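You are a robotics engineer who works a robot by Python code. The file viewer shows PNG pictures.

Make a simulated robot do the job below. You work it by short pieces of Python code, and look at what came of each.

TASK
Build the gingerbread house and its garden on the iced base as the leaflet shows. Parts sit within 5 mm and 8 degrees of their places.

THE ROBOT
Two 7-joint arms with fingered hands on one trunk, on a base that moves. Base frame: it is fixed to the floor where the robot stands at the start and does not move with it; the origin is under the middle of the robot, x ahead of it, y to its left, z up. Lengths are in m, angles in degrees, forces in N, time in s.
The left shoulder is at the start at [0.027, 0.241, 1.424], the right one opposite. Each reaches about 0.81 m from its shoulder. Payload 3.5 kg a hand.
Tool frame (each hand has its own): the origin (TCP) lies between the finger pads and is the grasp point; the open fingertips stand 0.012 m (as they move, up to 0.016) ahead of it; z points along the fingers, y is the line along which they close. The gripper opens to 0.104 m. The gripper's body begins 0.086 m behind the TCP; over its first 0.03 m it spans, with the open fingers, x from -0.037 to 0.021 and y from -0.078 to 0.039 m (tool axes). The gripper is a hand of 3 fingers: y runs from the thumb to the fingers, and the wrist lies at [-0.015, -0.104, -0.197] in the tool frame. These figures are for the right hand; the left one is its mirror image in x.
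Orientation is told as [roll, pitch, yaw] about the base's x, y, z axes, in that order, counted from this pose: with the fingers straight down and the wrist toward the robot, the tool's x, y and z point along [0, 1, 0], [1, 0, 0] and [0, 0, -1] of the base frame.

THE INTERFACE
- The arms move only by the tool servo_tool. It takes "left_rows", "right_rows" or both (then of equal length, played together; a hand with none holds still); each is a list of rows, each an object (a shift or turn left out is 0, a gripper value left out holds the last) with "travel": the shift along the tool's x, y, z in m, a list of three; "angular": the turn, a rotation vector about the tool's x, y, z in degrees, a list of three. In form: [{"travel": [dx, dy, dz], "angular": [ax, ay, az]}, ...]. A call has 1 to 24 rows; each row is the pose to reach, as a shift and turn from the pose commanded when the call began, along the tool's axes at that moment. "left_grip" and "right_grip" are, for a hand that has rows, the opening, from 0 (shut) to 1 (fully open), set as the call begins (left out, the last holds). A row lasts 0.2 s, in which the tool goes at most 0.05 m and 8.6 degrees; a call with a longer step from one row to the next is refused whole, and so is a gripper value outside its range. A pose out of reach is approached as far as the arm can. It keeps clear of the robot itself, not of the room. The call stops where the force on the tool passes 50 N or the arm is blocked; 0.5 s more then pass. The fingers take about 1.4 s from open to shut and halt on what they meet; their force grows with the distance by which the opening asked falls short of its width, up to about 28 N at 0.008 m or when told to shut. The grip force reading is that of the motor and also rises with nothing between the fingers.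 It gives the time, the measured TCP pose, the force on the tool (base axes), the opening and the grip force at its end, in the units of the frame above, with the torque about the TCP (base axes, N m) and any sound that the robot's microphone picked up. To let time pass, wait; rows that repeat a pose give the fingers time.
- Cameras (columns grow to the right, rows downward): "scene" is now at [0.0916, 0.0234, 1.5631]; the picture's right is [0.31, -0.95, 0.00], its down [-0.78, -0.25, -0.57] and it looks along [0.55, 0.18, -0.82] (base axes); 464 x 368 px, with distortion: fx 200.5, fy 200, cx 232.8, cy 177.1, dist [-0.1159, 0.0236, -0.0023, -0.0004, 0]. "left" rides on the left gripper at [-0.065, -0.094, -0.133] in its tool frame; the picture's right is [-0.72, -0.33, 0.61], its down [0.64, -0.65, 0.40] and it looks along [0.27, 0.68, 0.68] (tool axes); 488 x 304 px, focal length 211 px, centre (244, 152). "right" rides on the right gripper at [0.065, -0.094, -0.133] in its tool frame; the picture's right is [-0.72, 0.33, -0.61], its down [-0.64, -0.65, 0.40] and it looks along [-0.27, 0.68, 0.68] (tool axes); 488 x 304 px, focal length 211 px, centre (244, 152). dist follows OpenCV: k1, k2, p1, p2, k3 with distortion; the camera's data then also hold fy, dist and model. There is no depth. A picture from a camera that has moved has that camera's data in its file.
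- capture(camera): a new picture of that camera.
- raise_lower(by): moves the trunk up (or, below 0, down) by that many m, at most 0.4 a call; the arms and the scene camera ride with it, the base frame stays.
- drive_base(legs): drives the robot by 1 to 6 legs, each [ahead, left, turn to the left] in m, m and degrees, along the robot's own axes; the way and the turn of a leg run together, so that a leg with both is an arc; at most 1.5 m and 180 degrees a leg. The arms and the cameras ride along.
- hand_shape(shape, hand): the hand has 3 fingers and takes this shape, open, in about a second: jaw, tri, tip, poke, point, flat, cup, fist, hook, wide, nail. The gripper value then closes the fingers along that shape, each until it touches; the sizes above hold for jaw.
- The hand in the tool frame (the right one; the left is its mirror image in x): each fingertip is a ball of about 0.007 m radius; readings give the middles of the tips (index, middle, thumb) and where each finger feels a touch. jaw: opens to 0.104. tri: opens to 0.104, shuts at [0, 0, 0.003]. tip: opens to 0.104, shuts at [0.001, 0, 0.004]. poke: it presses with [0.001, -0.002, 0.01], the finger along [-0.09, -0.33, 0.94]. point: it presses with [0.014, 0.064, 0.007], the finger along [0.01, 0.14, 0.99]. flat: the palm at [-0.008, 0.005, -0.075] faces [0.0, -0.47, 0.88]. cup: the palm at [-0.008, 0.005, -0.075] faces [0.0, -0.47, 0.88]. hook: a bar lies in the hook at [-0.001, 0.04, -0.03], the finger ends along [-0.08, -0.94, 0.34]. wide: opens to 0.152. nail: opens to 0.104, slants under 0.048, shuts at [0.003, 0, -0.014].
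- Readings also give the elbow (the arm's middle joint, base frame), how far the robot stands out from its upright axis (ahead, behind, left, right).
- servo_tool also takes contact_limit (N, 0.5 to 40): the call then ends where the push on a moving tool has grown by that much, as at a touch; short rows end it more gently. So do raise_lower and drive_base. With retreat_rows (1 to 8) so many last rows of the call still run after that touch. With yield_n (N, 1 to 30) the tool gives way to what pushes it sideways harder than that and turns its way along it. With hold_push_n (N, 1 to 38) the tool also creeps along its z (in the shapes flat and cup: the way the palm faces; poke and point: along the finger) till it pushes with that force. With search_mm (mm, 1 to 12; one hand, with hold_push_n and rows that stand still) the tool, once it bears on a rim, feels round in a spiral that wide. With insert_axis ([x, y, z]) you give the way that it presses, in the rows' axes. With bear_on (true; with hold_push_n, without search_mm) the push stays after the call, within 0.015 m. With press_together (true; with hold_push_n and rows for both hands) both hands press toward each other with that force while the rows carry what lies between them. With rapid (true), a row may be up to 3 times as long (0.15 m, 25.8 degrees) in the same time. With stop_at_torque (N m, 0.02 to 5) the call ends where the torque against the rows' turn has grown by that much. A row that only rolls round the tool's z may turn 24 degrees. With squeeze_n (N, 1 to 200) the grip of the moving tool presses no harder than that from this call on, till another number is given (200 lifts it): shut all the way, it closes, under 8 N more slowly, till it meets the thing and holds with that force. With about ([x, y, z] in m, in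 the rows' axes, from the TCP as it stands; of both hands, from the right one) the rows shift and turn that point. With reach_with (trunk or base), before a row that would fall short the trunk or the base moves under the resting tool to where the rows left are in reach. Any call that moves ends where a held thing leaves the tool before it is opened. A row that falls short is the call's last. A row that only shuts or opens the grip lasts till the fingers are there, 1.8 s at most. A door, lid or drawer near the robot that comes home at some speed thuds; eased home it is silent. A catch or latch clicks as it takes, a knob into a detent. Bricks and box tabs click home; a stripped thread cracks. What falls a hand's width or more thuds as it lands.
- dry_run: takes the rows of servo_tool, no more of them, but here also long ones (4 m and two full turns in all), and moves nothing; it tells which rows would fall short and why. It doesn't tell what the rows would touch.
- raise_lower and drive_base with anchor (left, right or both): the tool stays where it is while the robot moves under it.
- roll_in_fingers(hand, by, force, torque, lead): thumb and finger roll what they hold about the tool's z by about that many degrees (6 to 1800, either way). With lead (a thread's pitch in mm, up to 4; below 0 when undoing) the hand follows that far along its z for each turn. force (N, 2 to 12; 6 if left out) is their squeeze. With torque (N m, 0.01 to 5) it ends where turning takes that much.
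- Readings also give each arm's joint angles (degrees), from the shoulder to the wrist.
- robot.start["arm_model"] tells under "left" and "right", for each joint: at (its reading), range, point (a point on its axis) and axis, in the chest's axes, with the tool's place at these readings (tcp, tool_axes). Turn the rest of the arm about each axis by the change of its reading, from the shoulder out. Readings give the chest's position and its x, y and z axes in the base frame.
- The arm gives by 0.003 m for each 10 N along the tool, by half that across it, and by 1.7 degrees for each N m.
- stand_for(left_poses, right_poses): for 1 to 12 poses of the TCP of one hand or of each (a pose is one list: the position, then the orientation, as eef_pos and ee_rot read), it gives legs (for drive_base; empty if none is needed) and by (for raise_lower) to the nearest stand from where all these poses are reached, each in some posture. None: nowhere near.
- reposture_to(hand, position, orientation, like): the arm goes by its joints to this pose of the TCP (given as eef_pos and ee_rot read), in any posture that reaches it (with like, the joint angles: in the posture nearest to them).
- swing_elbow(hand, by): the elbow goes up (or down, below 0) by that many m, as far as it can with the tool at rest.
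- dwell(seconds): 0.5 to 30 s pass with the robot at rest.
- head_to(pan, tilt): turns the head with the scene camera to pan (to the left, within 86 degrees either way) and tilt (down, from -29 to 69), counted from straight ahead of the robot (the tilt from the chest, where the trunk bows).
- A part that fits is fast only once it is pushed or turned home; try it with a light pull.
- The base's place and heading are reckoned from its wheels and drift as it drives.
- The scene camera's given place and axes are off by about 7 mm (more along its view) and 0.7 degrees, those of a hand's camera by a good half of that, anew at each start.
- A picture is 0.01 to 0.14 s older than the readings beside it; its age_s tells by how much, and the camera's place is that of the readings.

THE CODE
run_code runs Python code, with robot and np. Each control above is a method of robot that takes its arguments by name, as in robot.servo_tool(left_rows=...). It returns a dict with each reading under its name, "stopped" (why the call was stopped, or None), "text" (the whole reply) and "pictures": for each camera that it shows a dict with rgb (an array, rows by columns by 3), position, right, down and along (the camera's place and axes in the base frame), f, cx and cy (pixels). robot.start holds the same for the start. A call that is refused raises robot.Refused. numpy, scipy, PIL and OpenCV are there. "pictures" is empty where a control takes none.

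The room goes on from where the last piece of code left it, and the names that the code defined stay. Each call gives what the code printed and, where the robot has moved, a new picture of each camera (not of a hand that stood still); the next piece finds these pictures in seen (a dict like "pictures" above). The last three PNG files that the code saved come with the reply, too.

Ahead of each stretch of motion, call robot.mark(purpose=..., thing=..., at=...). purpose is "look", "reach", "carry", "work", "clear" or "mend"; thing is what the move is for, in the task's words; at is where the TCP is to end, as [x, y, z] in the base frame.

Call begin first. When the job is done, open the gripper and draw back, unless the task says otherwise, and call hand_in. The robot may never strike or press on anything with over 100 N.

Request:
begin()

```text
The code runs in /workdir/runs/start0.
t: 0.0
left_eef_pos: [0.3843, 0.1389, 1.0991]
left_ee_rot: [0.0, 0.0, 0.0]
left_force: [0.4, 0.3, 0.1]
left_ft_torque: [-0.01, 0.01, 0.01]
left_width: 0.1039
left_grasp_force: 0.1
left_shape: jaw
left_fingertips: [[-0.0059, 0.0576, 0.0035], [0.0104, 0.0593, 0.0045], [0.0008, -0.0589, 0.0019]]
left_joint angles: [11.6, 15.1, -29.4, 130.2, -0.9, -100.0, 32.6]
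left_elbow: [0.1062, 0.3061, 1.1408]
right_eef_pos: [0.3879, -0.132, 1.1693]
right_ee_rot: [0.0, -0.1, 0.0]
right_force: [-0.9, 1.0, 0.1]
right_ft_torque: [-0.01, -0.02, 0.02]
right_width: 0.1038
right_grasp_force: 0.0
right_shape: jaw
right_fingertips: [[0.0063, 0.0572, 0.0025], [-0.0109, 0.0594, 0.0034], [0.0006, -0.0589, 0.0022]]
right_joint angles: [18.0, 0.8, -22.6, 134.2, -7.6, -115.1, 18.4]
right_elbow: [0.1382, -0.2362, 1.1427]
trunk travel left (down, up): [-0.518, 0.236]
robot x, y, heading: [0.0032, -0.0003, -0.1]
stands out: [0.464, 0.24, 0.372, 0.3]
chest position: [0.0065, 0.0006, 1.4243]
chest axes: [[0.9998, 0.0, -0.0182], [0.0, 1.0, 0.0], [0.0182, 0.0, 0.9998]]
head pan, tilt: [17.8, 54.9]
at 0 s; pictures: scene, right, left
```

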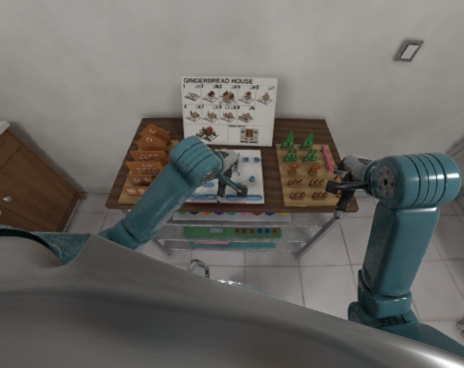

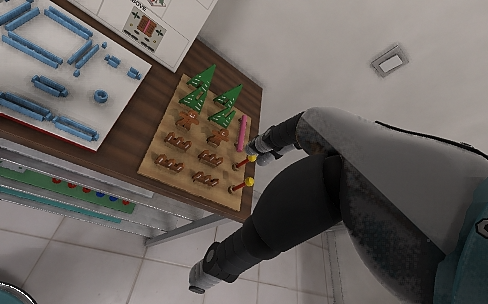

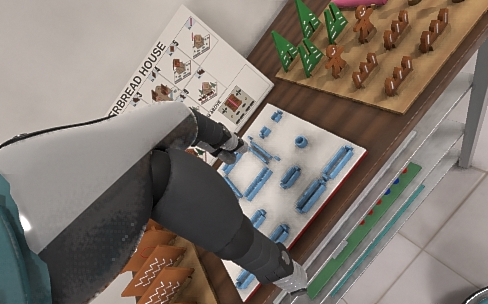

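```python
from PIL import Image
import cv2, json
print(robot.start.keys())
for k,p in robot.start['pictures'].items():
    print(k,{a:(b if a!='rgb' else b.shape) for a,b in p.items()})
print(robot.start['arm_model'])
def up(rgb,name,box=None,s=3):
    im=rgb if box is None else rgb[box[1]:box[3],box[0]:box[2]]
    im=cv2.resize(np.ascontiguousarray(im),None,fx=s,fy=s,interpolation=cv2.INTER_CUBIC)
    Image.fromarray(im).save(name)
P=robot.start['pictures']
up(P['scene']['rgb'],'a.png',(100,60,380,260),5)
up(P['right']['rgb'],'b.png',None,3)
up(P['left']['rgb'],'c.png',None,3)
```

```text
dict_keys(['stopped', 'text', 't', 'left_eef_pos', 'left_ee_rot', 'left_force', 'left_ft_torque', 'left_width', 'left_grasp_force', 'left_shape', 'left_fingertips', 'left_joint angles', 'left_elbow', 'right_eef_pos', 'right_ee_rot', 'right_force', 'right_ft_torque', 'right_width', 'right_grasp_force', 'right_shape', 'right_fingertips', 'right_joint angles', 'right_elbow', 'trunk travel left (down, up)', 'robot x, y, heading', 'stands out', 'chest position', 'chest axes', 'head pan, tilt', 'pictures', 'arm_model'])
scene {'position': array([0.0916, 0.0234, 1.5631]), 'right': array([ 0.3052, -0.9523,  0.    ]), 'down': array([-0.7793, -0.2498, -0.5747]), 'along': array([ 0.5473,  0.1754, -0.8183]), 'f': 200.5, 'cx': 232.8, 'cy': 177.1, 'fy': 200.0, 'dist': array([-0.1159,  0.0236, -0.0023, -0.0004,  0.    ]), 'model': 'radial', 'age_s': 0.04, 'rgb': (368, 464, 3)}
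right {'position': array([ 0.2938, -0.0666,  1.3017]), 'right': array([ 0.3265, -0.7183,  0.6143]), 'down': array([-0.6515, -0.6419, -0.4044]), 'along': array([ 0.6848, -0.2682, -0.6776]), 'f': 211.2, 'cx': 244.0, 'cy': 152.0, 'age_s': 0.046, 'rgb': (304, 488, 3)}
left {'position': array([0.2901, 0.0741, 1.2323]), 'right': array([-0.3263, -0.7196, -0.6131]), 'down': array([-0.654 ,  0.6401, -0.4032]), 'along': array([ 0.6826,  0.2693, -0.6794]), 'f': 211.2, 'cx': 244.0, 'cy': 152.0, 'age_s': 0.045, 'rgb': (304, 488, 3)}
{'left': {'at': [11.56, 15.12, -29.4, 130.16, -0.91, -99.97, 32.58], 'range': [[-66.0, 170.0], [-23.0, 147.0], [-147.0, 147.0], [2.0, 144.0], [-164.0, 164.0], [-115.0, 115.0], [-172.0, 172.0]], 'point': [[0.02, 0.1735, 0.0], [0.02, 0.2405, 0.0], [0.0375, 0.2641, -0.0856], [0.1036, 0.3056, -0.2838], [0.1729, 0.2553, -0.246], [0.2765, 0.1549, -0.1234], [0.3104, 0.1549, -0.1667]], 'axis': [[0.0, -1.0, 0.0], [0.9797, 0.0, 0.2004], [-0.1935, -0.2608, 0.9458], [-0.4353, -0.8411, -0.321], [-0.5472, 0.5304, -0.6475], [-0.4239, -0.8427, -0.332], [-0.6161, -0.0004, 0.7877]], 'slides': [False, False, False, False, False, False, False], 'tcp': [0.3845, 0.1398, -0.3188], 'tool_axes': [[-0.0003, 1.0, 0.0003], [0.9998, 0.0003, 0.018], [0.018, 0.0003, -0.9998]]}, 'right': {'at': [17.97, 0.78, -22.64, 134.16, -7.63, -115.07, 18.38], 'range': [[-66.0, 170.0], [-23.0, 147.0], [-147.0, 147.0], [2.0, 144.0], [-164.0, 164.0], [-115.0, 115.0], [-172.0, 172.0]], 'point': [[0.02, -0.1735, 0.0], [0.02, -0.2405, 0.0], [0.0479, -0.2418, -0.0861], [0.1383, -0.2336, -0.2788], [0.1993, -0.2007, -0.2159], [0.2781, -0.1466, -0.0525], [0.312, -0.1466, -0.0958]], 'axis': [[0.0, -1.0, 0.0], [-0.9512, 0.0, -0.3086], [0.3085, -0.0136, -0.9511], [0.3623, -0.9228, 0.1308], [0.4159, 0.2856, 0.8634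], [0.2483, -0.949, 0.1943], [0.6162, -0.0001, -0.7876]], 'slides': [False, False, False, False, False, False, False], 'tcp': [0.3861, -0.1315, -0.2478], 'tool_axes': [[0.0001, 1.0, 0.0], [0.9998, -0.0001, 0.0181], [0.0181, 0.0, -0.9998]]}}
at 0 s; pictures: a.png, b.png, c.png
```

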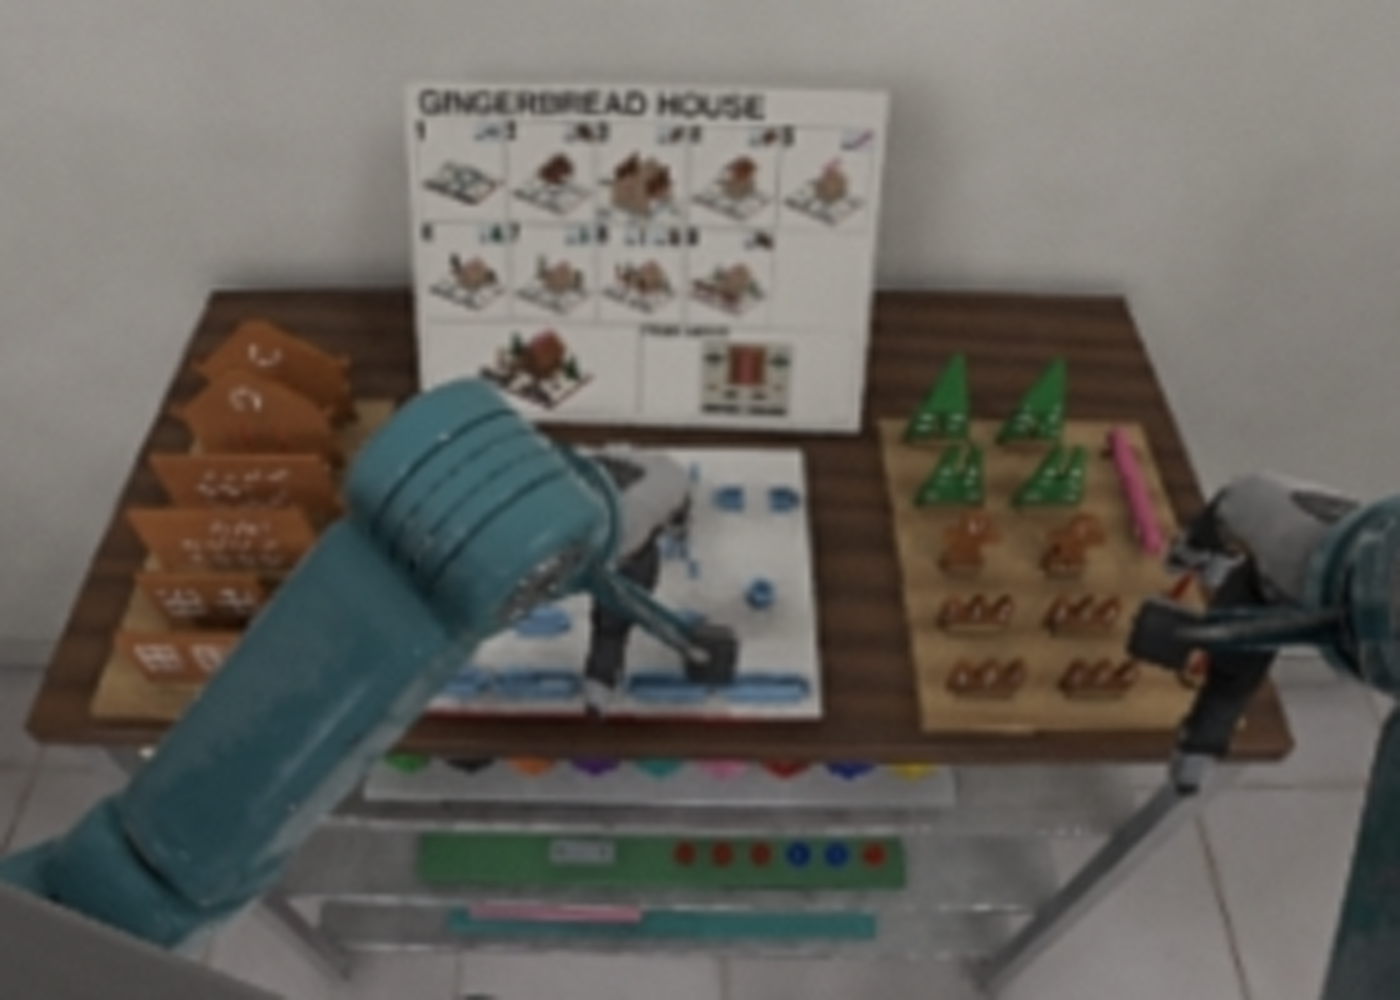

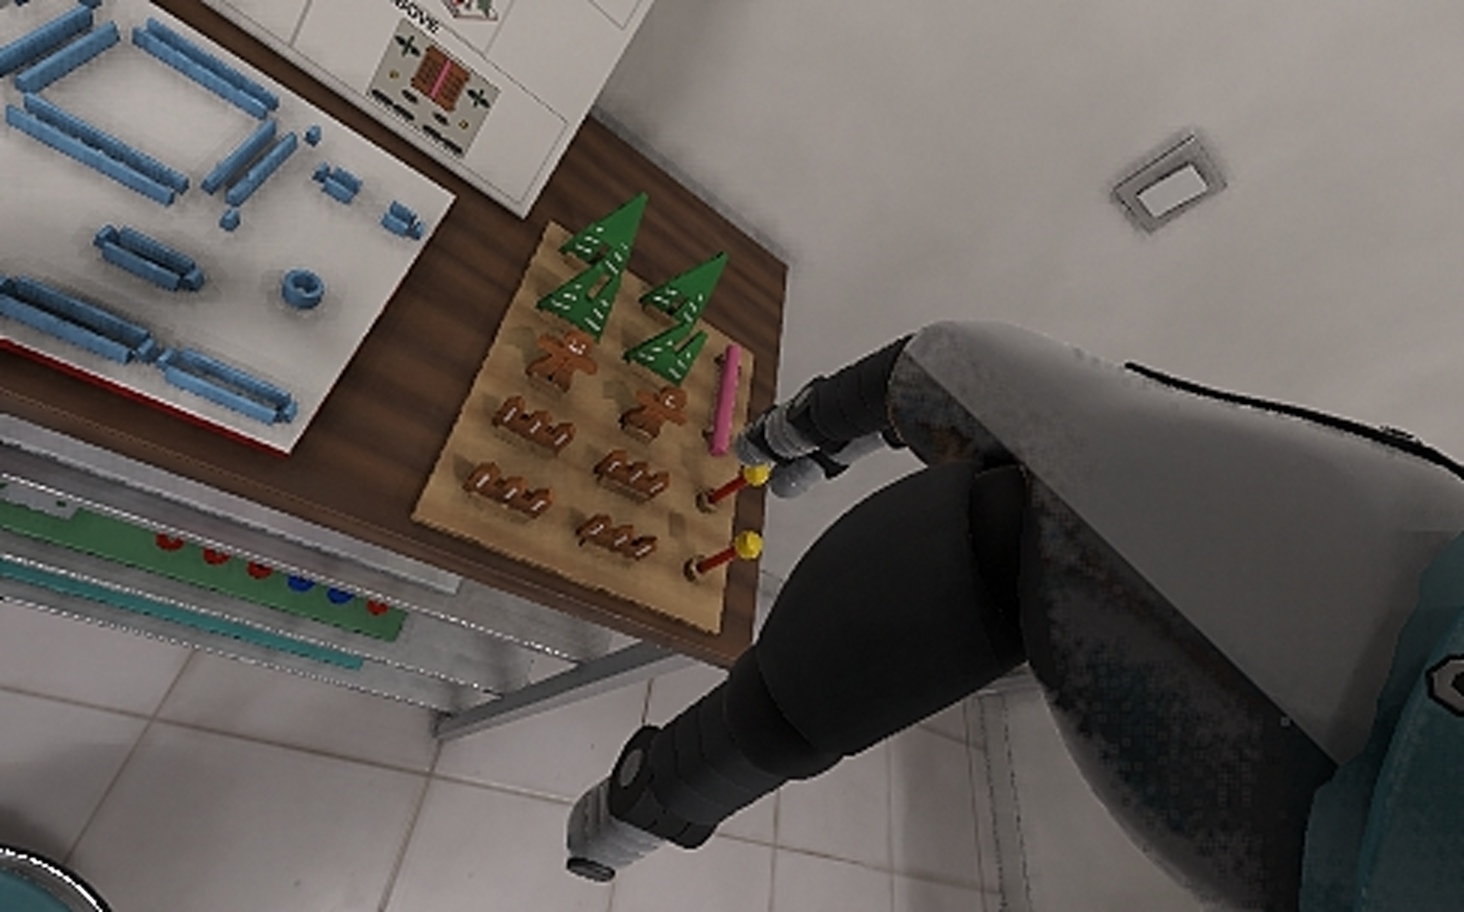

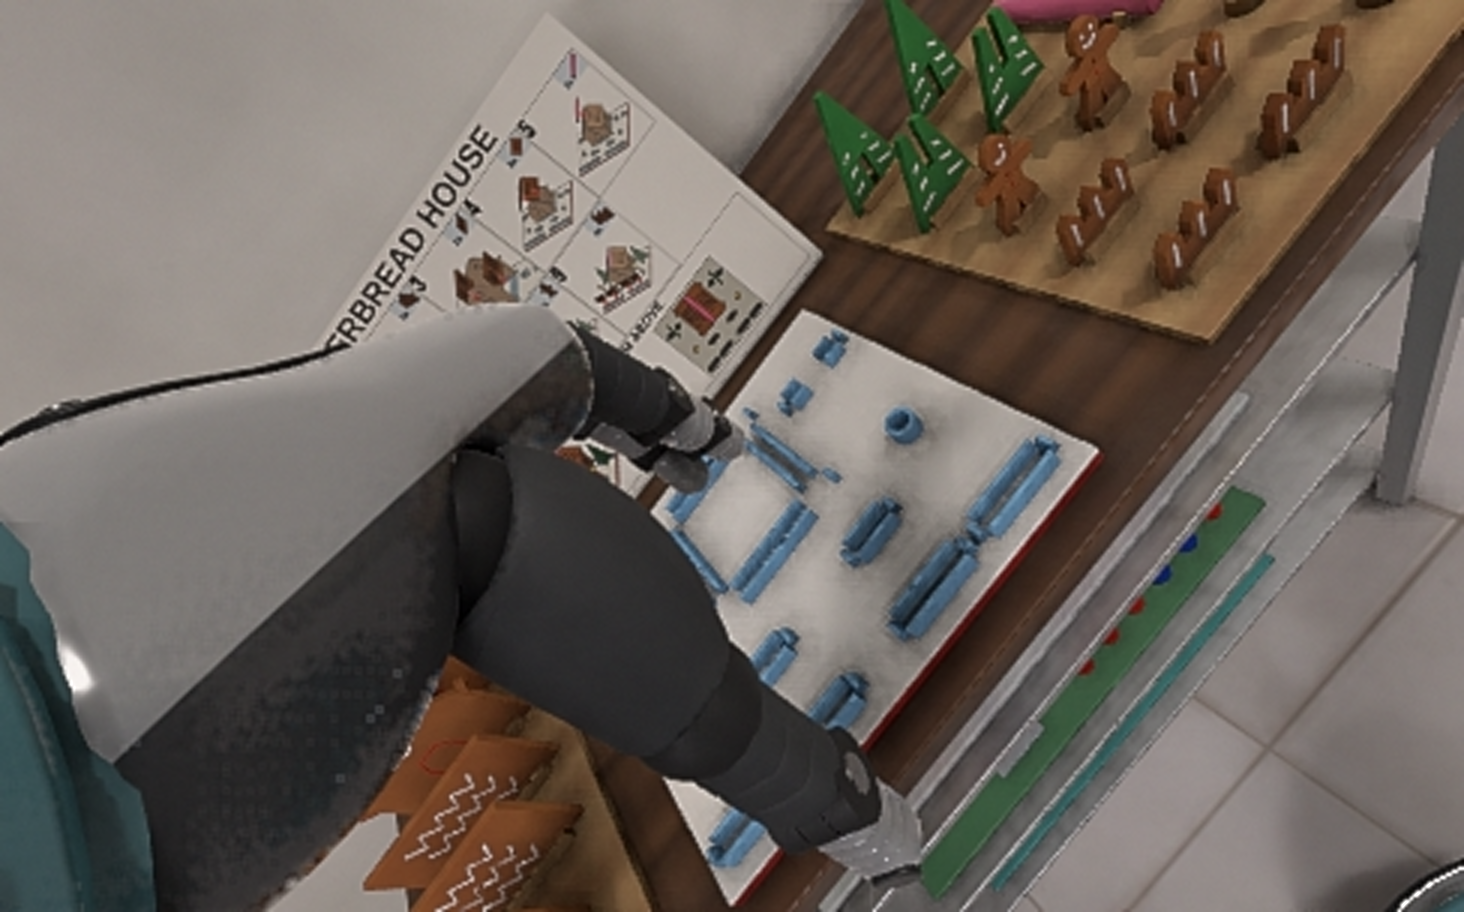

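```python
import os
from scipy.spatial.transform import Rotation as Rot
from scipy.optimize import least_squares
np.set_printoptions(precision=4,suppress=True,linewidth=150)
def camR(p): return np.array([p['right'],p['down'],p['along']],float)
def Kof(p): return np.array([[p['f'],0,p['cx']],[0,p.get('fy',p['f']),p['cy']],[0,0,1.]])
def ray(p,uv):
    uv=np.array(uv,float).reshape(-1,1,2)
    d=np.array(p.get('dist',np.zeros(5)),float)
    n=cv2.undistortPointsIter(uv,Kof(p),d,None,None,(cv2.TERM_CRITERIA_COUNT|cv2.TERM_CRITERIA_EPS,50,1e-9)).reshape(-1,2)
    v=np.c_[n,np.ones(len(n))]@camR(p)
    v/=np.linalg.norm(v,axis=1)[:,None]
    return v if len(v)>1 else v[0]
def proj(p,X):
    X=np.array(X,float).reshape(-1,3)
    c=(X-p['position'])@camR(p).T
    x=c[:,0]/c[:,2];y=c[:,1]/c[:,2]
    k1,k2,p1,p2,k3=p.get('dist',np.zeros(5))
    r2=x*x+y*y; k=1+k1*r2+k2*r2**2+k3*r2**3
    xd=x*k+2*p1*x*y+p2*(r2+2*x*x); yd=y*k+p1*(r2+2*y*y)+2*p2*x*y
    o=np.c_[p['f']*xd+p['cx'],p.get('fy',p['f'])*yd+p['cy']]
    return o if len(o)>1 else o[0]
def tri(obs):
    A=np.zeros((3,3));b=np.zeros(3)
    for p,uv in obs:
        d=ray(p,uv);M=np.eye(3)-np.outer(d,d);A+=M;b+=M@p['position']
    X=np.linalg.solve(A,b)
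    return X,[np.round(proj(p,X)-uv,1) for p,uv in obs]
def onz(p,uv,z):
    d=ray(p,uv);return p['position']+d*(z-p['position'][2])/d[2]
def dn(u,v,s,o=(0,0)): return np.array([(u+.5)/s-.5+o[0],(v+.5)/s-.5+o[1]])
S,Rr,L=P['scene'],P['right'],P['left']
o=(100,60)
pts={'base_nr':[(S,dn(820,715,5,o)),(Rr,dn(287,452,3)),(L,dn(1097,447,3))],
'base_fr':[(S,dn(803,449,5,o)),(Rr,dn(455,197,3)),(L,dn(803,310,3))],
'tray_nl':[(S,dn(923,729,5,o)),(Rr,dn(414,518,3)),(L,dn(1210,340,3))],
'tray_fl':[(S,dn(880,421,5,o)),(Rr,dn(552,222,3)),(L,dn(828,230,3))],
'leaf_br':[(S,dn(862,432,5,o)),(Rr,dn(525,216,3)),(L,dn(822,257,3))],
'leaf_tr':[(S,dn(890,91,5,o)),(L,dn(549,14,3))],
'tree1':[(S,dn(961,352,5,o)),(Rr,dn(645,193,3)),(L,dn(818,93,3))],
'ring':[(S,dn(760,592,5,o)),(Rr,dn(302,283,3)),(L,dn(902,419,3))],
}
for k,v in pts.items(): print(k,*tri(v))
```

```text
base_nr [0.4616 0.0221 0.8926] [array([-0.5,  0.3]), array([-0.5,  1.2]), array([-1.3, -2. ])]
base_fr [0.7323 0.0984 0.8775] [array([-0.6,  1. ]), array([1. , 1.2]), array([-1.9, -1.2])]
tray_nl [ 0.4779 -0.0553  0.883 ] [array([-0.7,  0.4]), array([-0.2,  1.5]), array([-1.9, -2.4])]
tray_fl [0.7994 0.0365 0.8716] [array([-0.4,  0.6]), array([0.4, 1.6]), array([-1.9, -1.1])]
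leaf_br [0.7807 0.0541 0.8695] [array([-1.2,  0.5]), array([0.6, 2.1]), array([-1.5, -2.1])]
leaf_tr [0.9652 0.093  1.1127] [array([0.4, 0.1]), array([-0.6,  0.5])]
tree1 [ 0.7928 -0.0178  0.9763] [array([-0.6,  1.3]), array([1.6, 1.5]), array([-3. , -0.6])]
ring [0.5479 0.0909 0.9065] [array([-0. ,  0.3]), array([-0.6,  1.5]), array([-1.9, -1.2])]
at 0 s; pictures: none, as the robot has not moved
```

```python
import time
R0=np.array([[0,1,0],[1,0,0],[0,0,-1.]]).T
def Rrpy(rpy): return Rot.from_euler('xyz',rpy,degrees=True).as_matrix()@R0
def rpyR(R): return Rot.from_matrix(R@R0.T).as_euler('xyz',degrees=True)
AM=robot.start['arm_model']
def fk(h,q,full=False):
    m=AM[h];R=np.eye(3);t=np.zeros(3);pts=[];axs=[]
    for i in range(7):
        a=np.array(m['axis'][i]);p=np.array(m['point'][i])
        pts.append(R@p+t);axs.append(R@a)
        Ri=Rot.from_rotvec(a/np.linalg.norm(a)*np.radians(q[i]-m['at'][i])).as_matrix()
        t=R@(p-Ri@p)+t;R=R@Ri
    pos=R@np.array(m['tcp'])+t;Rt=R@np.array(m['tool_axes']).T
    return (pos,Rt,np.array(pts),np.array(axs)) if full else (pos,Rt)
for h in AM:
    p=np.array(AM[h]['point']);print(np.linalg.norm(p[3]-p[1]),np.linalg.norm(p[5]-p[3]),np.linalg.norm(np.array(AM[h]['tcp'])-p[5]))
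th=np.radians(16);Ru=np.array([[np.cos(th),np.sin(th),0],[-np.sin(th),np.cos(th),0],[0,0,1]])
for n,uv,z in [('tab_nl',(27,735),.87),('tab_nr',(1292,748),.87),('tab_fl',(212,292),.87),('tab_fr',(1125,297),.87),('ltray_nl',(92,713),.875),('ltray_fr',(392,400),.875),('leaf_tl',(405,84),1.113),('leaf_tr',(890,91),1.113),('base_nr',(820,715),.885),('base_fr',(803,449),.885)]:
    print(n,Ru@onz(S,dn(*uv,5,o),z))
print('base_nl',Ru@onz(L,dn(731,905,3),.885))
for z in (0.1,0.2,0.3,0.4): print(z,Ru@onz(S,(240,283),z),Ru@onz(Rr,(20,291),z))
def T2B(u,v,z): return Ru.T@np.array([u,v,z])
lp=[list(T2B(*a))+[0,0,16+y] for a,y in [((0.47,0.34,0.95),0),((0.75,0.34,1.0),0),((0.7,0.04,1.0),0),((0.64,0.0,0.96),-90)]]
rp=[list(T2B(*a))+[0,0,16+y] for a,y in [((0.47,-0.25,0.92),0),((0.75,-0.33,0.95),0),((0.7,0.15,0.97),0),((0.47,0.15,0.92),0)]]
print(robot.stand_for(left_poses=lp,right_poses=rp))
```

```text
0.30293466292255167 0.27988043875912444 0.22377035102980017
0.3029388387117109 0.27986555700907534 0.223683034671832
tab_nl [0.4195 0.5193 0.87  ]
tab_nr [ 0.4393 -0.4897  0.87  ]
tab_fl [0.9663 0.5284 0.87  ]
tab_fr [ 0.9894 -0.4835  0.87  ]
ltray_nl [0.4396 0.4671 0.875 ]
ltray_fr [0.7937 0.2872 0.875 ]
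leaf_tl [0.9546 0.2576 1.113 ]
leaf_tr [ 0.954  -0.1747  1.113 ]
base_nr [ 0.455  -0.1091  0.885 ]
base_fr [ 0.7303 -0.1092  0.885 ]
base_nl [0.448  0.2204 0.885 ]
0.1 [ 0.2569 -0.046   0.1   ] [ 0.2135 -0.0747  0.1   ]
0.2 [ 0.2458 -0.043   0.2   ] [ 0.2177 -0.0806  0.2   ]
0.3 [ 0.2347 -0.0401  0.3   ] [ 0.2219 -0.0864  0.3   ]
0.4 [ 0.2236 -0.0371  0.4   ] [ 0.2261 -0.0923  0.4   ]
{'stopped': None, 'text': 'legs: [[0.15, 0.075, 0.0], [0.0, 0.0, 15.0]]\nby: -0.1', 'legs': [[0.15, 0.075, 0.0], [0.0, 0.0, 15.0]], 'by': -0.1, 'pictures': {}}
at 0 s; pictures: scene
```

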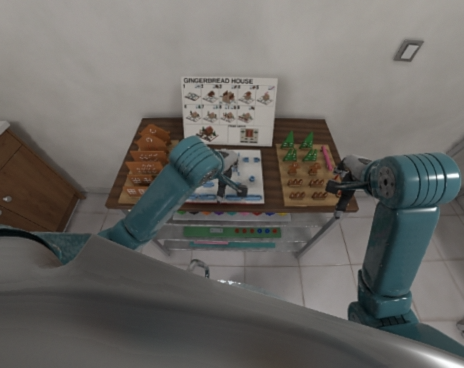

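```python
def ik(h,pos,R,q0=None,tries=6,seed=0):
    m=AM[h];rg=np.array(m['range']);rng=np.random.default_rng(seed);out=[]
    for t in range(tries):
        q=np.array(m['at'] if q0 is None else q0,float)
        if t: q=q+rng.normal(0,35,7)
        q=np.clip(q,rg[:,0]+1,rg[:,1]-1)
        for it in range(80):
            p,Rt,pts,axs=fk(h,q,True)
            e=np.r_[pos-p,0.2*Rot.from_matrix(R@Rt.T).as_rotvec()]
            if np.linalg.norm(e)<3e-4: break
            J=np.r_[np.cross(axs,p-pts).T,0.2*axs.T]
            for _ in range(2):
                dq=J.T@np.linalg.solve(J@J.T+1e-4*np.eye(6),e)
                lim=((q<=rg[:,0]+1.01)&(dq<0))|((q>=rg[:,1]-1.01)&(dq>0))
                if not lim.any(): break
                J[:,lim]=0
            dq=np.degrees(dq);dq*=min(1,20/max(1e-9,np.abs(dq).max()))
            q=np.clip(q+dq,rg[:,0]+1,rg[:,1]-1)
        out.append((np.linalg.norm(e),q))
        if out[-1][0]<3e-4: break
    return min(out,key=lambda a:a[0])
def Rt_(yaw,tilt=0): # tilt about tool x
    return Rrpy([0,0,yaw])@Rot.from_euler('x',tilt,degrees=True).as_matrix()
tests=[('left',(0.47,0.38,0.93),0,0),('left',(0.47,0.38,1.05),0,0),('left',(0.76,0.38,1.0),0,0),('left',(0.76,0.38,1.1),0,0),('left',(0.70,0.055,1.0),0,0),('left',(0.70,0.055,1.08),0,0),
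('left',(0.65,0.1,0.95),-90,0),('left',(0.65,0.0,0.95),-90,0),('left',(0.65,0.0,0.95),90,0),('left',(0.65,0.06,1.02),-90,50),('left',(0.65,0.04,1.02),90,50),
('right',(0.48,-0.24,0.9),0,0),('right',(0.48,-0.24,1.05),0,0),('right',(0.77,-0.23,0.93),0,0),('right',(0.68,0.17,0.93),0,0),('right',(0.68,0.17,0.97),90,0),('right',(0.68,-0.06,0.97),90,0),('right',(0.47,0.18,0.91),0,0),('right',(0.65,0.055,1.03),90,0),('right',(0.7,-0.4,0.89),90,0)]
for st in [(0.12,0.03,1.324),(0.12,0.03,1.27),(0.14,0.0,1.324)]:
    print(st)
    for h,p,y,t in tests:
        e,q=ik(h,np.array(p)-np.array(st)-[0.007,0,0],Rt_(y,t))
        print('  ',h,p,y,t,round(e,4),np.round(q))
```

```text
(0.12, 0.03, 1.324)
   left (0.47, 0.38, 0.93) 0 0 0.0 [-20.  44.   3. 125.  28. -64.  24.]
   left (0.47, 0.38, 1.05) 0 0 0.0 [ -8.  39.  17. 138.  39. -92.  19.]
   left (0.76, 0.38, 1.0) 0 0 0.0002 [ 49.  22. -14.  56.  26. -66.  -1.]
   left (0.76, 0.38, 1.1) 0 0 0.0001 [ 56.  23. -12.  63.  26. -80.  -0.]
   left (0.7, 0.055, 1.0) 0 0 0.0001 [ 44.  -7. -33.  70.  -2. -80.  34.]
   left (0.7, 0.055, 1.08) 0 0 0.0001 [ 50.  -8. -30.  76.   0. -91.  31.]
   left (0.65, 0.1, 0.95) -90 0 0.0001 [ 54.   9. -42.  49.  72. -77. -70.]
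   left (0.65, 0.0, 0.95) -90 0 0.0 [ 59.  -6. -45.  33.  69. -70. -69.]
   left (0.65, 0.0, 0.95) 90 0 0.0437 [ 68. -22. -81.  26.  41. -99. 139.]
   left (0.65, 0.06, 1.02) -90 50 0.0142 [ 79. -22. -90.  15.  73. -87. -52.]
   left (0.65, 0.04, 1.02) 90 50 0.0 [  46.  -22.    4.   66.   -6. -110.  101.]
   right (0.48, -0.24, 0.9) 0 0 0.0 [-14.  19.  -3. 124.  11. -71.  13.]
   right (0.48, -0.24, 1.05) 0 0 0.0 [   4.   14.    5.  142.   15. -108.    8.]
   right (0.77, -0.23, 0.93) 0 0 0.0001 [ 47.   7.  -8.  46.  10. -56.   1.]
   right (0.68, 0.17, 0.93) 0 0 0.0177 [ 65. -22. -90.  31.  32. -55.  72.]
   right (0.68, 0.17, 0.97) 90 0 0.0617 [ 71. -22. -42.   3.  67. -60. -75.]
   right (0.68, -0.06, 0.97) 90 0 0.0001 [ 59.   2. -25.  34.  59. -83. -80.]
   right (0.47, 0.18, 0.91) 0 0 0.0 [ 14. -22. -57.  79. -31. -85.  57.]
   right (0.65, 0.055, 1.03) 90 0 0.0002 [ 58.  -6. -28.  50.  54. -86. -61.]
   right (0.7, -0.4, 0.89) 90 0 0.0841 [  64.   27.  -38.    9.   79.  -84. -121.]
(0.12, 0.03, 1.27)
   left (0.47, 0.38, 0.93) 0 0 0.0 [-17.  43.  10. 132.  33. -75.  22.]
   left (0.47, 0.38, 1.05) 0 0 0.0 [   5.   36.   20.  140.   43. -108.   17.]
   left (0.76, 0.38, 1.0) 0 0 0.0001 [ 52.  23. -13.  61.  26. -74.  -0.]
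   left (0.76, 0.38, 1.1) 0 0 0.0002 [ 62.  23. -12.  63.  25. -86.  -0.]
   left (0.7, 0.055, 1.0) 0 0 0.0001 [ 48.  -7. -31.  75.  -1. -88.  32.]
   left (0.7, 0.055, 1.08) 0 0 0.0001 [ 56.  -9. -29.  77.   1. -97.  30.]
   left (0.65, 0.1, 0.95) -90 0 0.0 [ 56.  11. -39.  57.  71. -84. -63.]
   left (0.65, 0.0, 0.95) -90 0 0.0 [ 60.  -3. -43.  45.  67. -77. -60.]
   left (0.65, 0.0, 0.95) 90 0 0.0363 [  78.  -22.  -98.   28.   65. -101.  141.]
   left (0.65, 0.06, 1.02) -90 50 0.0102 [ 85. -22. -90.  16.  77. -92. -53.]
   left (0.65, 0.04, 1.02) 90 50 0.0 [  55.   -2.  -28.   69.   37. -111.  126.]
   right (0.48, -0.24, 0.9) 0 0 0.0 [-10.  18.   0. 132.  13. -83.  12.]
   right (0.48, -0.24, 1.05) 0 0 0.004 [  17.   43.   -7.  143.   39. -108.   39.]
   right (0.77, -0.23, 0.93) 0 0 0.0002 [ 48.   8.  -7.  56.   9. -66.   1.]
   right (0.68, 0.17, 0.93) 0 0 0.0077 [ 71. -22. -90.  35.  39. -61.  70.]
   right (0.68, 0.17, 0.97) 90 0 0.0272 [ 75. -22. -58.  11.  85. -61. -68.]
   right (0.68, -0.06, 0.97) 90 0 0.0001 [ 60.   4. -23.  44.  58. -91. -73.]
   right (0.47, 0.18, 0.91) 0 0 0.0001 [ 19. -22. -60.  86. -26. -95.  56.]
   right (0.65, 0.055, 1.03) 90 0 0.0001 [ 61.  -7. -25.  53.  53. -93. -56.]
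   right (0.7, -0.4, 0.89) 90 0 0.0702 [  69.   27.  -18.    8.   57.  -91. -120.]
(0.14, 0.0, 1.324)
   left (0.47, 0.38, 0.93) 0 0 0.0002 [-29.  47.  11. 125.  33. -58.  22.]
   left (0.47, 0.38, 1.05) 0 0 0.0002 [-16.  41.  26. 138.  45. -88.  15.]
   left (0.76, 0.38, 1.0) 0 0 0.0001 [ 45.  26. -12.  62.  30. -68.  -3.]
   left (0.76, 0.38, 1.1) 0 0 0.0001 [ 53.  27. -10.  68.  29. -82.  -2.]
   left (0.7, 0.055, 1.0) 0 0 0.0 [ 39.  -2. -32.  81.  -1. -84.  32.]
   left (0.7, 0.055, 1.08) 0 0 0.0 [ 46.  -3. -29.  86.   1. -95.  30.]
   left (0.65, 0.1, 0.95) -90 0 0.0 [ 49.  16. -41.  61.  73. -79. -67.]
   left (0.65, 0.0, 0.95) -90 0 0.0 [ 53.   3. -46.  52.  69. -74. -62.]
   left (0.65, 0.0, 0.95) 90 0 0.0195 [  69.  -22.  -90.   25.   50. -100.  139.]
   left (0.65, 0.06, 1.02) -90 50 0.0001 [  69.  -14.  -56.   33.   37. -100.  -50.]
   left (0.65, 0.04, 1.02) 90 50 0.0001 [  44.   -1.  -23.   76.   30. -111.  120.]
   right (0.48, -0.24, 0.9) 0 0 0.0 [-17.  18.  -8. 128.   5. -72.  18.]
   right (0.48, -0.24, 1.05) 0 0 0.0132 [   8.   36.  -13.  143.   26. -104.   37.]
   right (0.77, -0.23, 0.93) 0 0 0.0002 [ 41.   6. -10.  58.   7. -61.   6.]
   right (0.68, 0.17, 0.93) 0 0 0.0359 [ 66. -22. -97.  34.  36. -57.  79.]
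   right (0.68, 0.17, 0.97) 90 0 0.0338 [ 72. -22. -90.  15. 113. -50. -67.]
   right (0.68, -0.06, 0.97) 90 0 0.0 [ 54.   2. -27.  46.  58. -84. -72.]
   right (0.47, 0.18, 0.91) 0 0 0.0001 [ 24. -22. -71.  73. -19. -90.  72.]
   right (0.65, 0.055, 1.03) 90 0 0.0001 [ 55.  -8. -31.  54.  52. -86. -56.]
   right (0.7, -0.4, 0.89) 90 0 0.0563 [  62.   25.  -20.   10.   63.  -84. -120.]
at 0 s; pictures: none, as the robot has not moved
```

```python
robot.mark(purpose="reach",thing="iced base and parts on the table",at=[0.384,0.139,1.0])
r=robot.raise_lower(by=-0.1)
print(r['text'])
```

```text
t: 1.8
left_eef_pos: [0.3853, 0.1396, 0.9993]
left_ee_rot: [0.0, -0.1, 0.0]
left_force: [0.1, -0.4, -0.1]
left_ft_torque: [0.0, 0.01, -0.01]
left_width: 0.1039
left_grasp_force: 0.0
left_shape: jaw
left_fingertips: [[-0.0059, 0.0576, 0.0035], [0.0104, 0.0593, 0.0045], [0.0008, -0.0589, 0.0019]]
left_joint angles: [7.9, 8.0, -24.6, 132.6, -6.7, -100.1, 23.8]
left_elbow: [0.091, 0.2682, 1.0283]
right_eef_pos: [0.387, -0.1314, 1.07]
right_ee_rot: [0.0, -0.2, 0.0]
right_force: [0.0, 0.4, -0.2]
right_ft_torque: [0.02, 0.0, 0.03]
right_width: 0.1038
right_grasp_force: 0.0
right_shape: jaw
right_fingertips: [[0.0063, 0.0572, 0.0025], [-0.0109, 0.0594, 0.0034], [0.0006, -0.0589, 0.0022]]
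right_joint angles: [16.3, -4.6, -20.6, 136.7, -13.4, -115.0, 11.6]
right_elbow: [0.132, -0.2054, 1.0361]
trunk travel left (down, up): [-0.418, 0.336]
robot x, y, heading: [0.0031, -0.0003, -0.1]
stands out: [0.464, 0.24, 0.336, 0.297]
chest position: [0.0182, 0.0002, 1.3252]
chest axes: [[0.9987, 0.0, -0.0518], [0.0, 1.0, 0.0], [0.0518, 0.0, 0.9987]]
head pan, tilt: [17.8, 54.9]
at 2 s; pictures: scene, right, left
```

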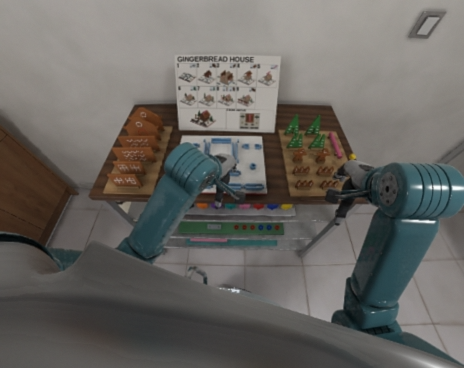

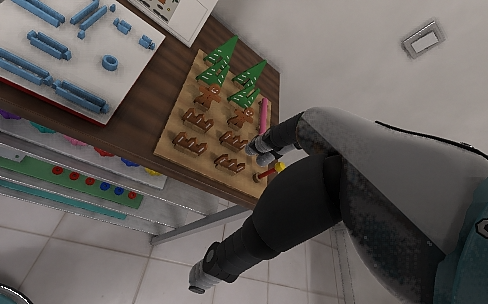

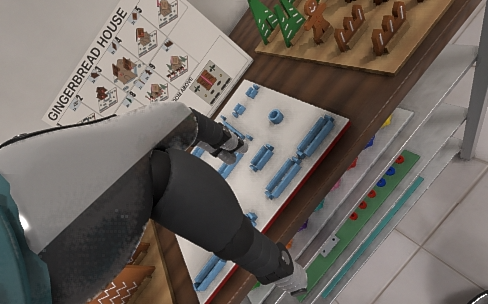

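```python
LOG={'p0':robot.start['pictures'],'p1':dict(seen)}
robot.mark(purpose="reach",thing="iced base and parts on the table",at=[0.44,0.31,1.0])
r=robot.drive_base(legs=[[0.122,0.047,17]])
print(r['stopped'])
r=robot.head_to(pan=0,tilt=45)
print(r['text'])
```

```text
None
t: 4.7
left_eef_pos: [0.4416, 0.3091, 0.9976]
left_ee_rot: [0.0, -0.1, 16.8]
left_force: [-0.2, -1.2, 0.6]
left_ft_torque: [0.03, 0.0, -0.05]
left_width: 0.1039
left_grasp_force: 0.0
left_shape: jaw
left_fingertips: [[-0.0059, 0.0576, 0.0035], [0.0104, 0.0593, 0.0045], [0.0008, -0.0589, 0.0019]]
left_joint angles: [7.9, 8.0, -24.6, 132.5, -6.7, -100.1, 23.8]
left_elbow: [0.1248, 0.3479, 1.0266]
right_eef_pos: [0.5245, 0.0494, 1.0692]
right_ee_rot: [0.1, 0.0, 16.7]
right_force: [-0.1, -1.2, -0.3]
right_ft_torque: [-0.02, 0.01, 0.01]
right_width: 0.1038
right_grasp_force: 0.0
right_shape: jaw
right_fingertips: [[0.0063, 0.0572, 0.0025], [-0.0109, 0.0594, 0.0034], [0.0006, -0.0589, 0.0022]]
right_joint angles: [16.2, -4.5, -20.6, 136.7, -13.4, -115.0, 11.7]
right_elbow: [0.3028, -0.0938, 1.0379]
trunk travel left (down, up): [-0.419, 0.335]
robot x, y, heading: [0.1189, 0.0625, 16.4]
stands out: [0.464, 0.24, 0.336, 0.297]
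chest position: [0.1323, 0.069, 1.3241]
chest axes: [[0.9563, 0.2876, -0.0522], [-0.288, 0.9576, 0.0], [0.05, 0.015, 0.9986]]
head pan, tilt: [0.0, 45.0]
at 5 s; pictures: scene, right, left
```

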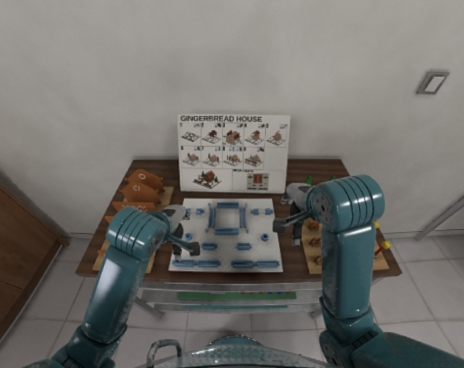

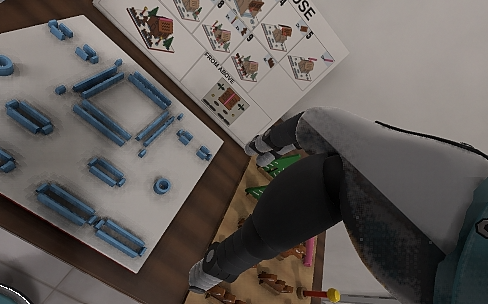

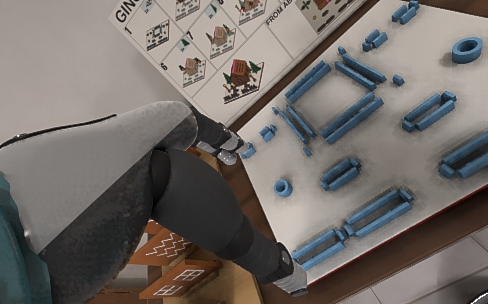

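```python
LOG['p2']=dict(seen)
up(seen['scene']['rgb'],'a.png',(90,105,330,285),6)
up(seen['right']['rgb'],'b.png',(0,0,360,280),4)
up(seen['left']['rgb'],'c.png',(100,0,488,304),4)
```

```text
at 5 s; pictures: a.png, b.png, c.png
```

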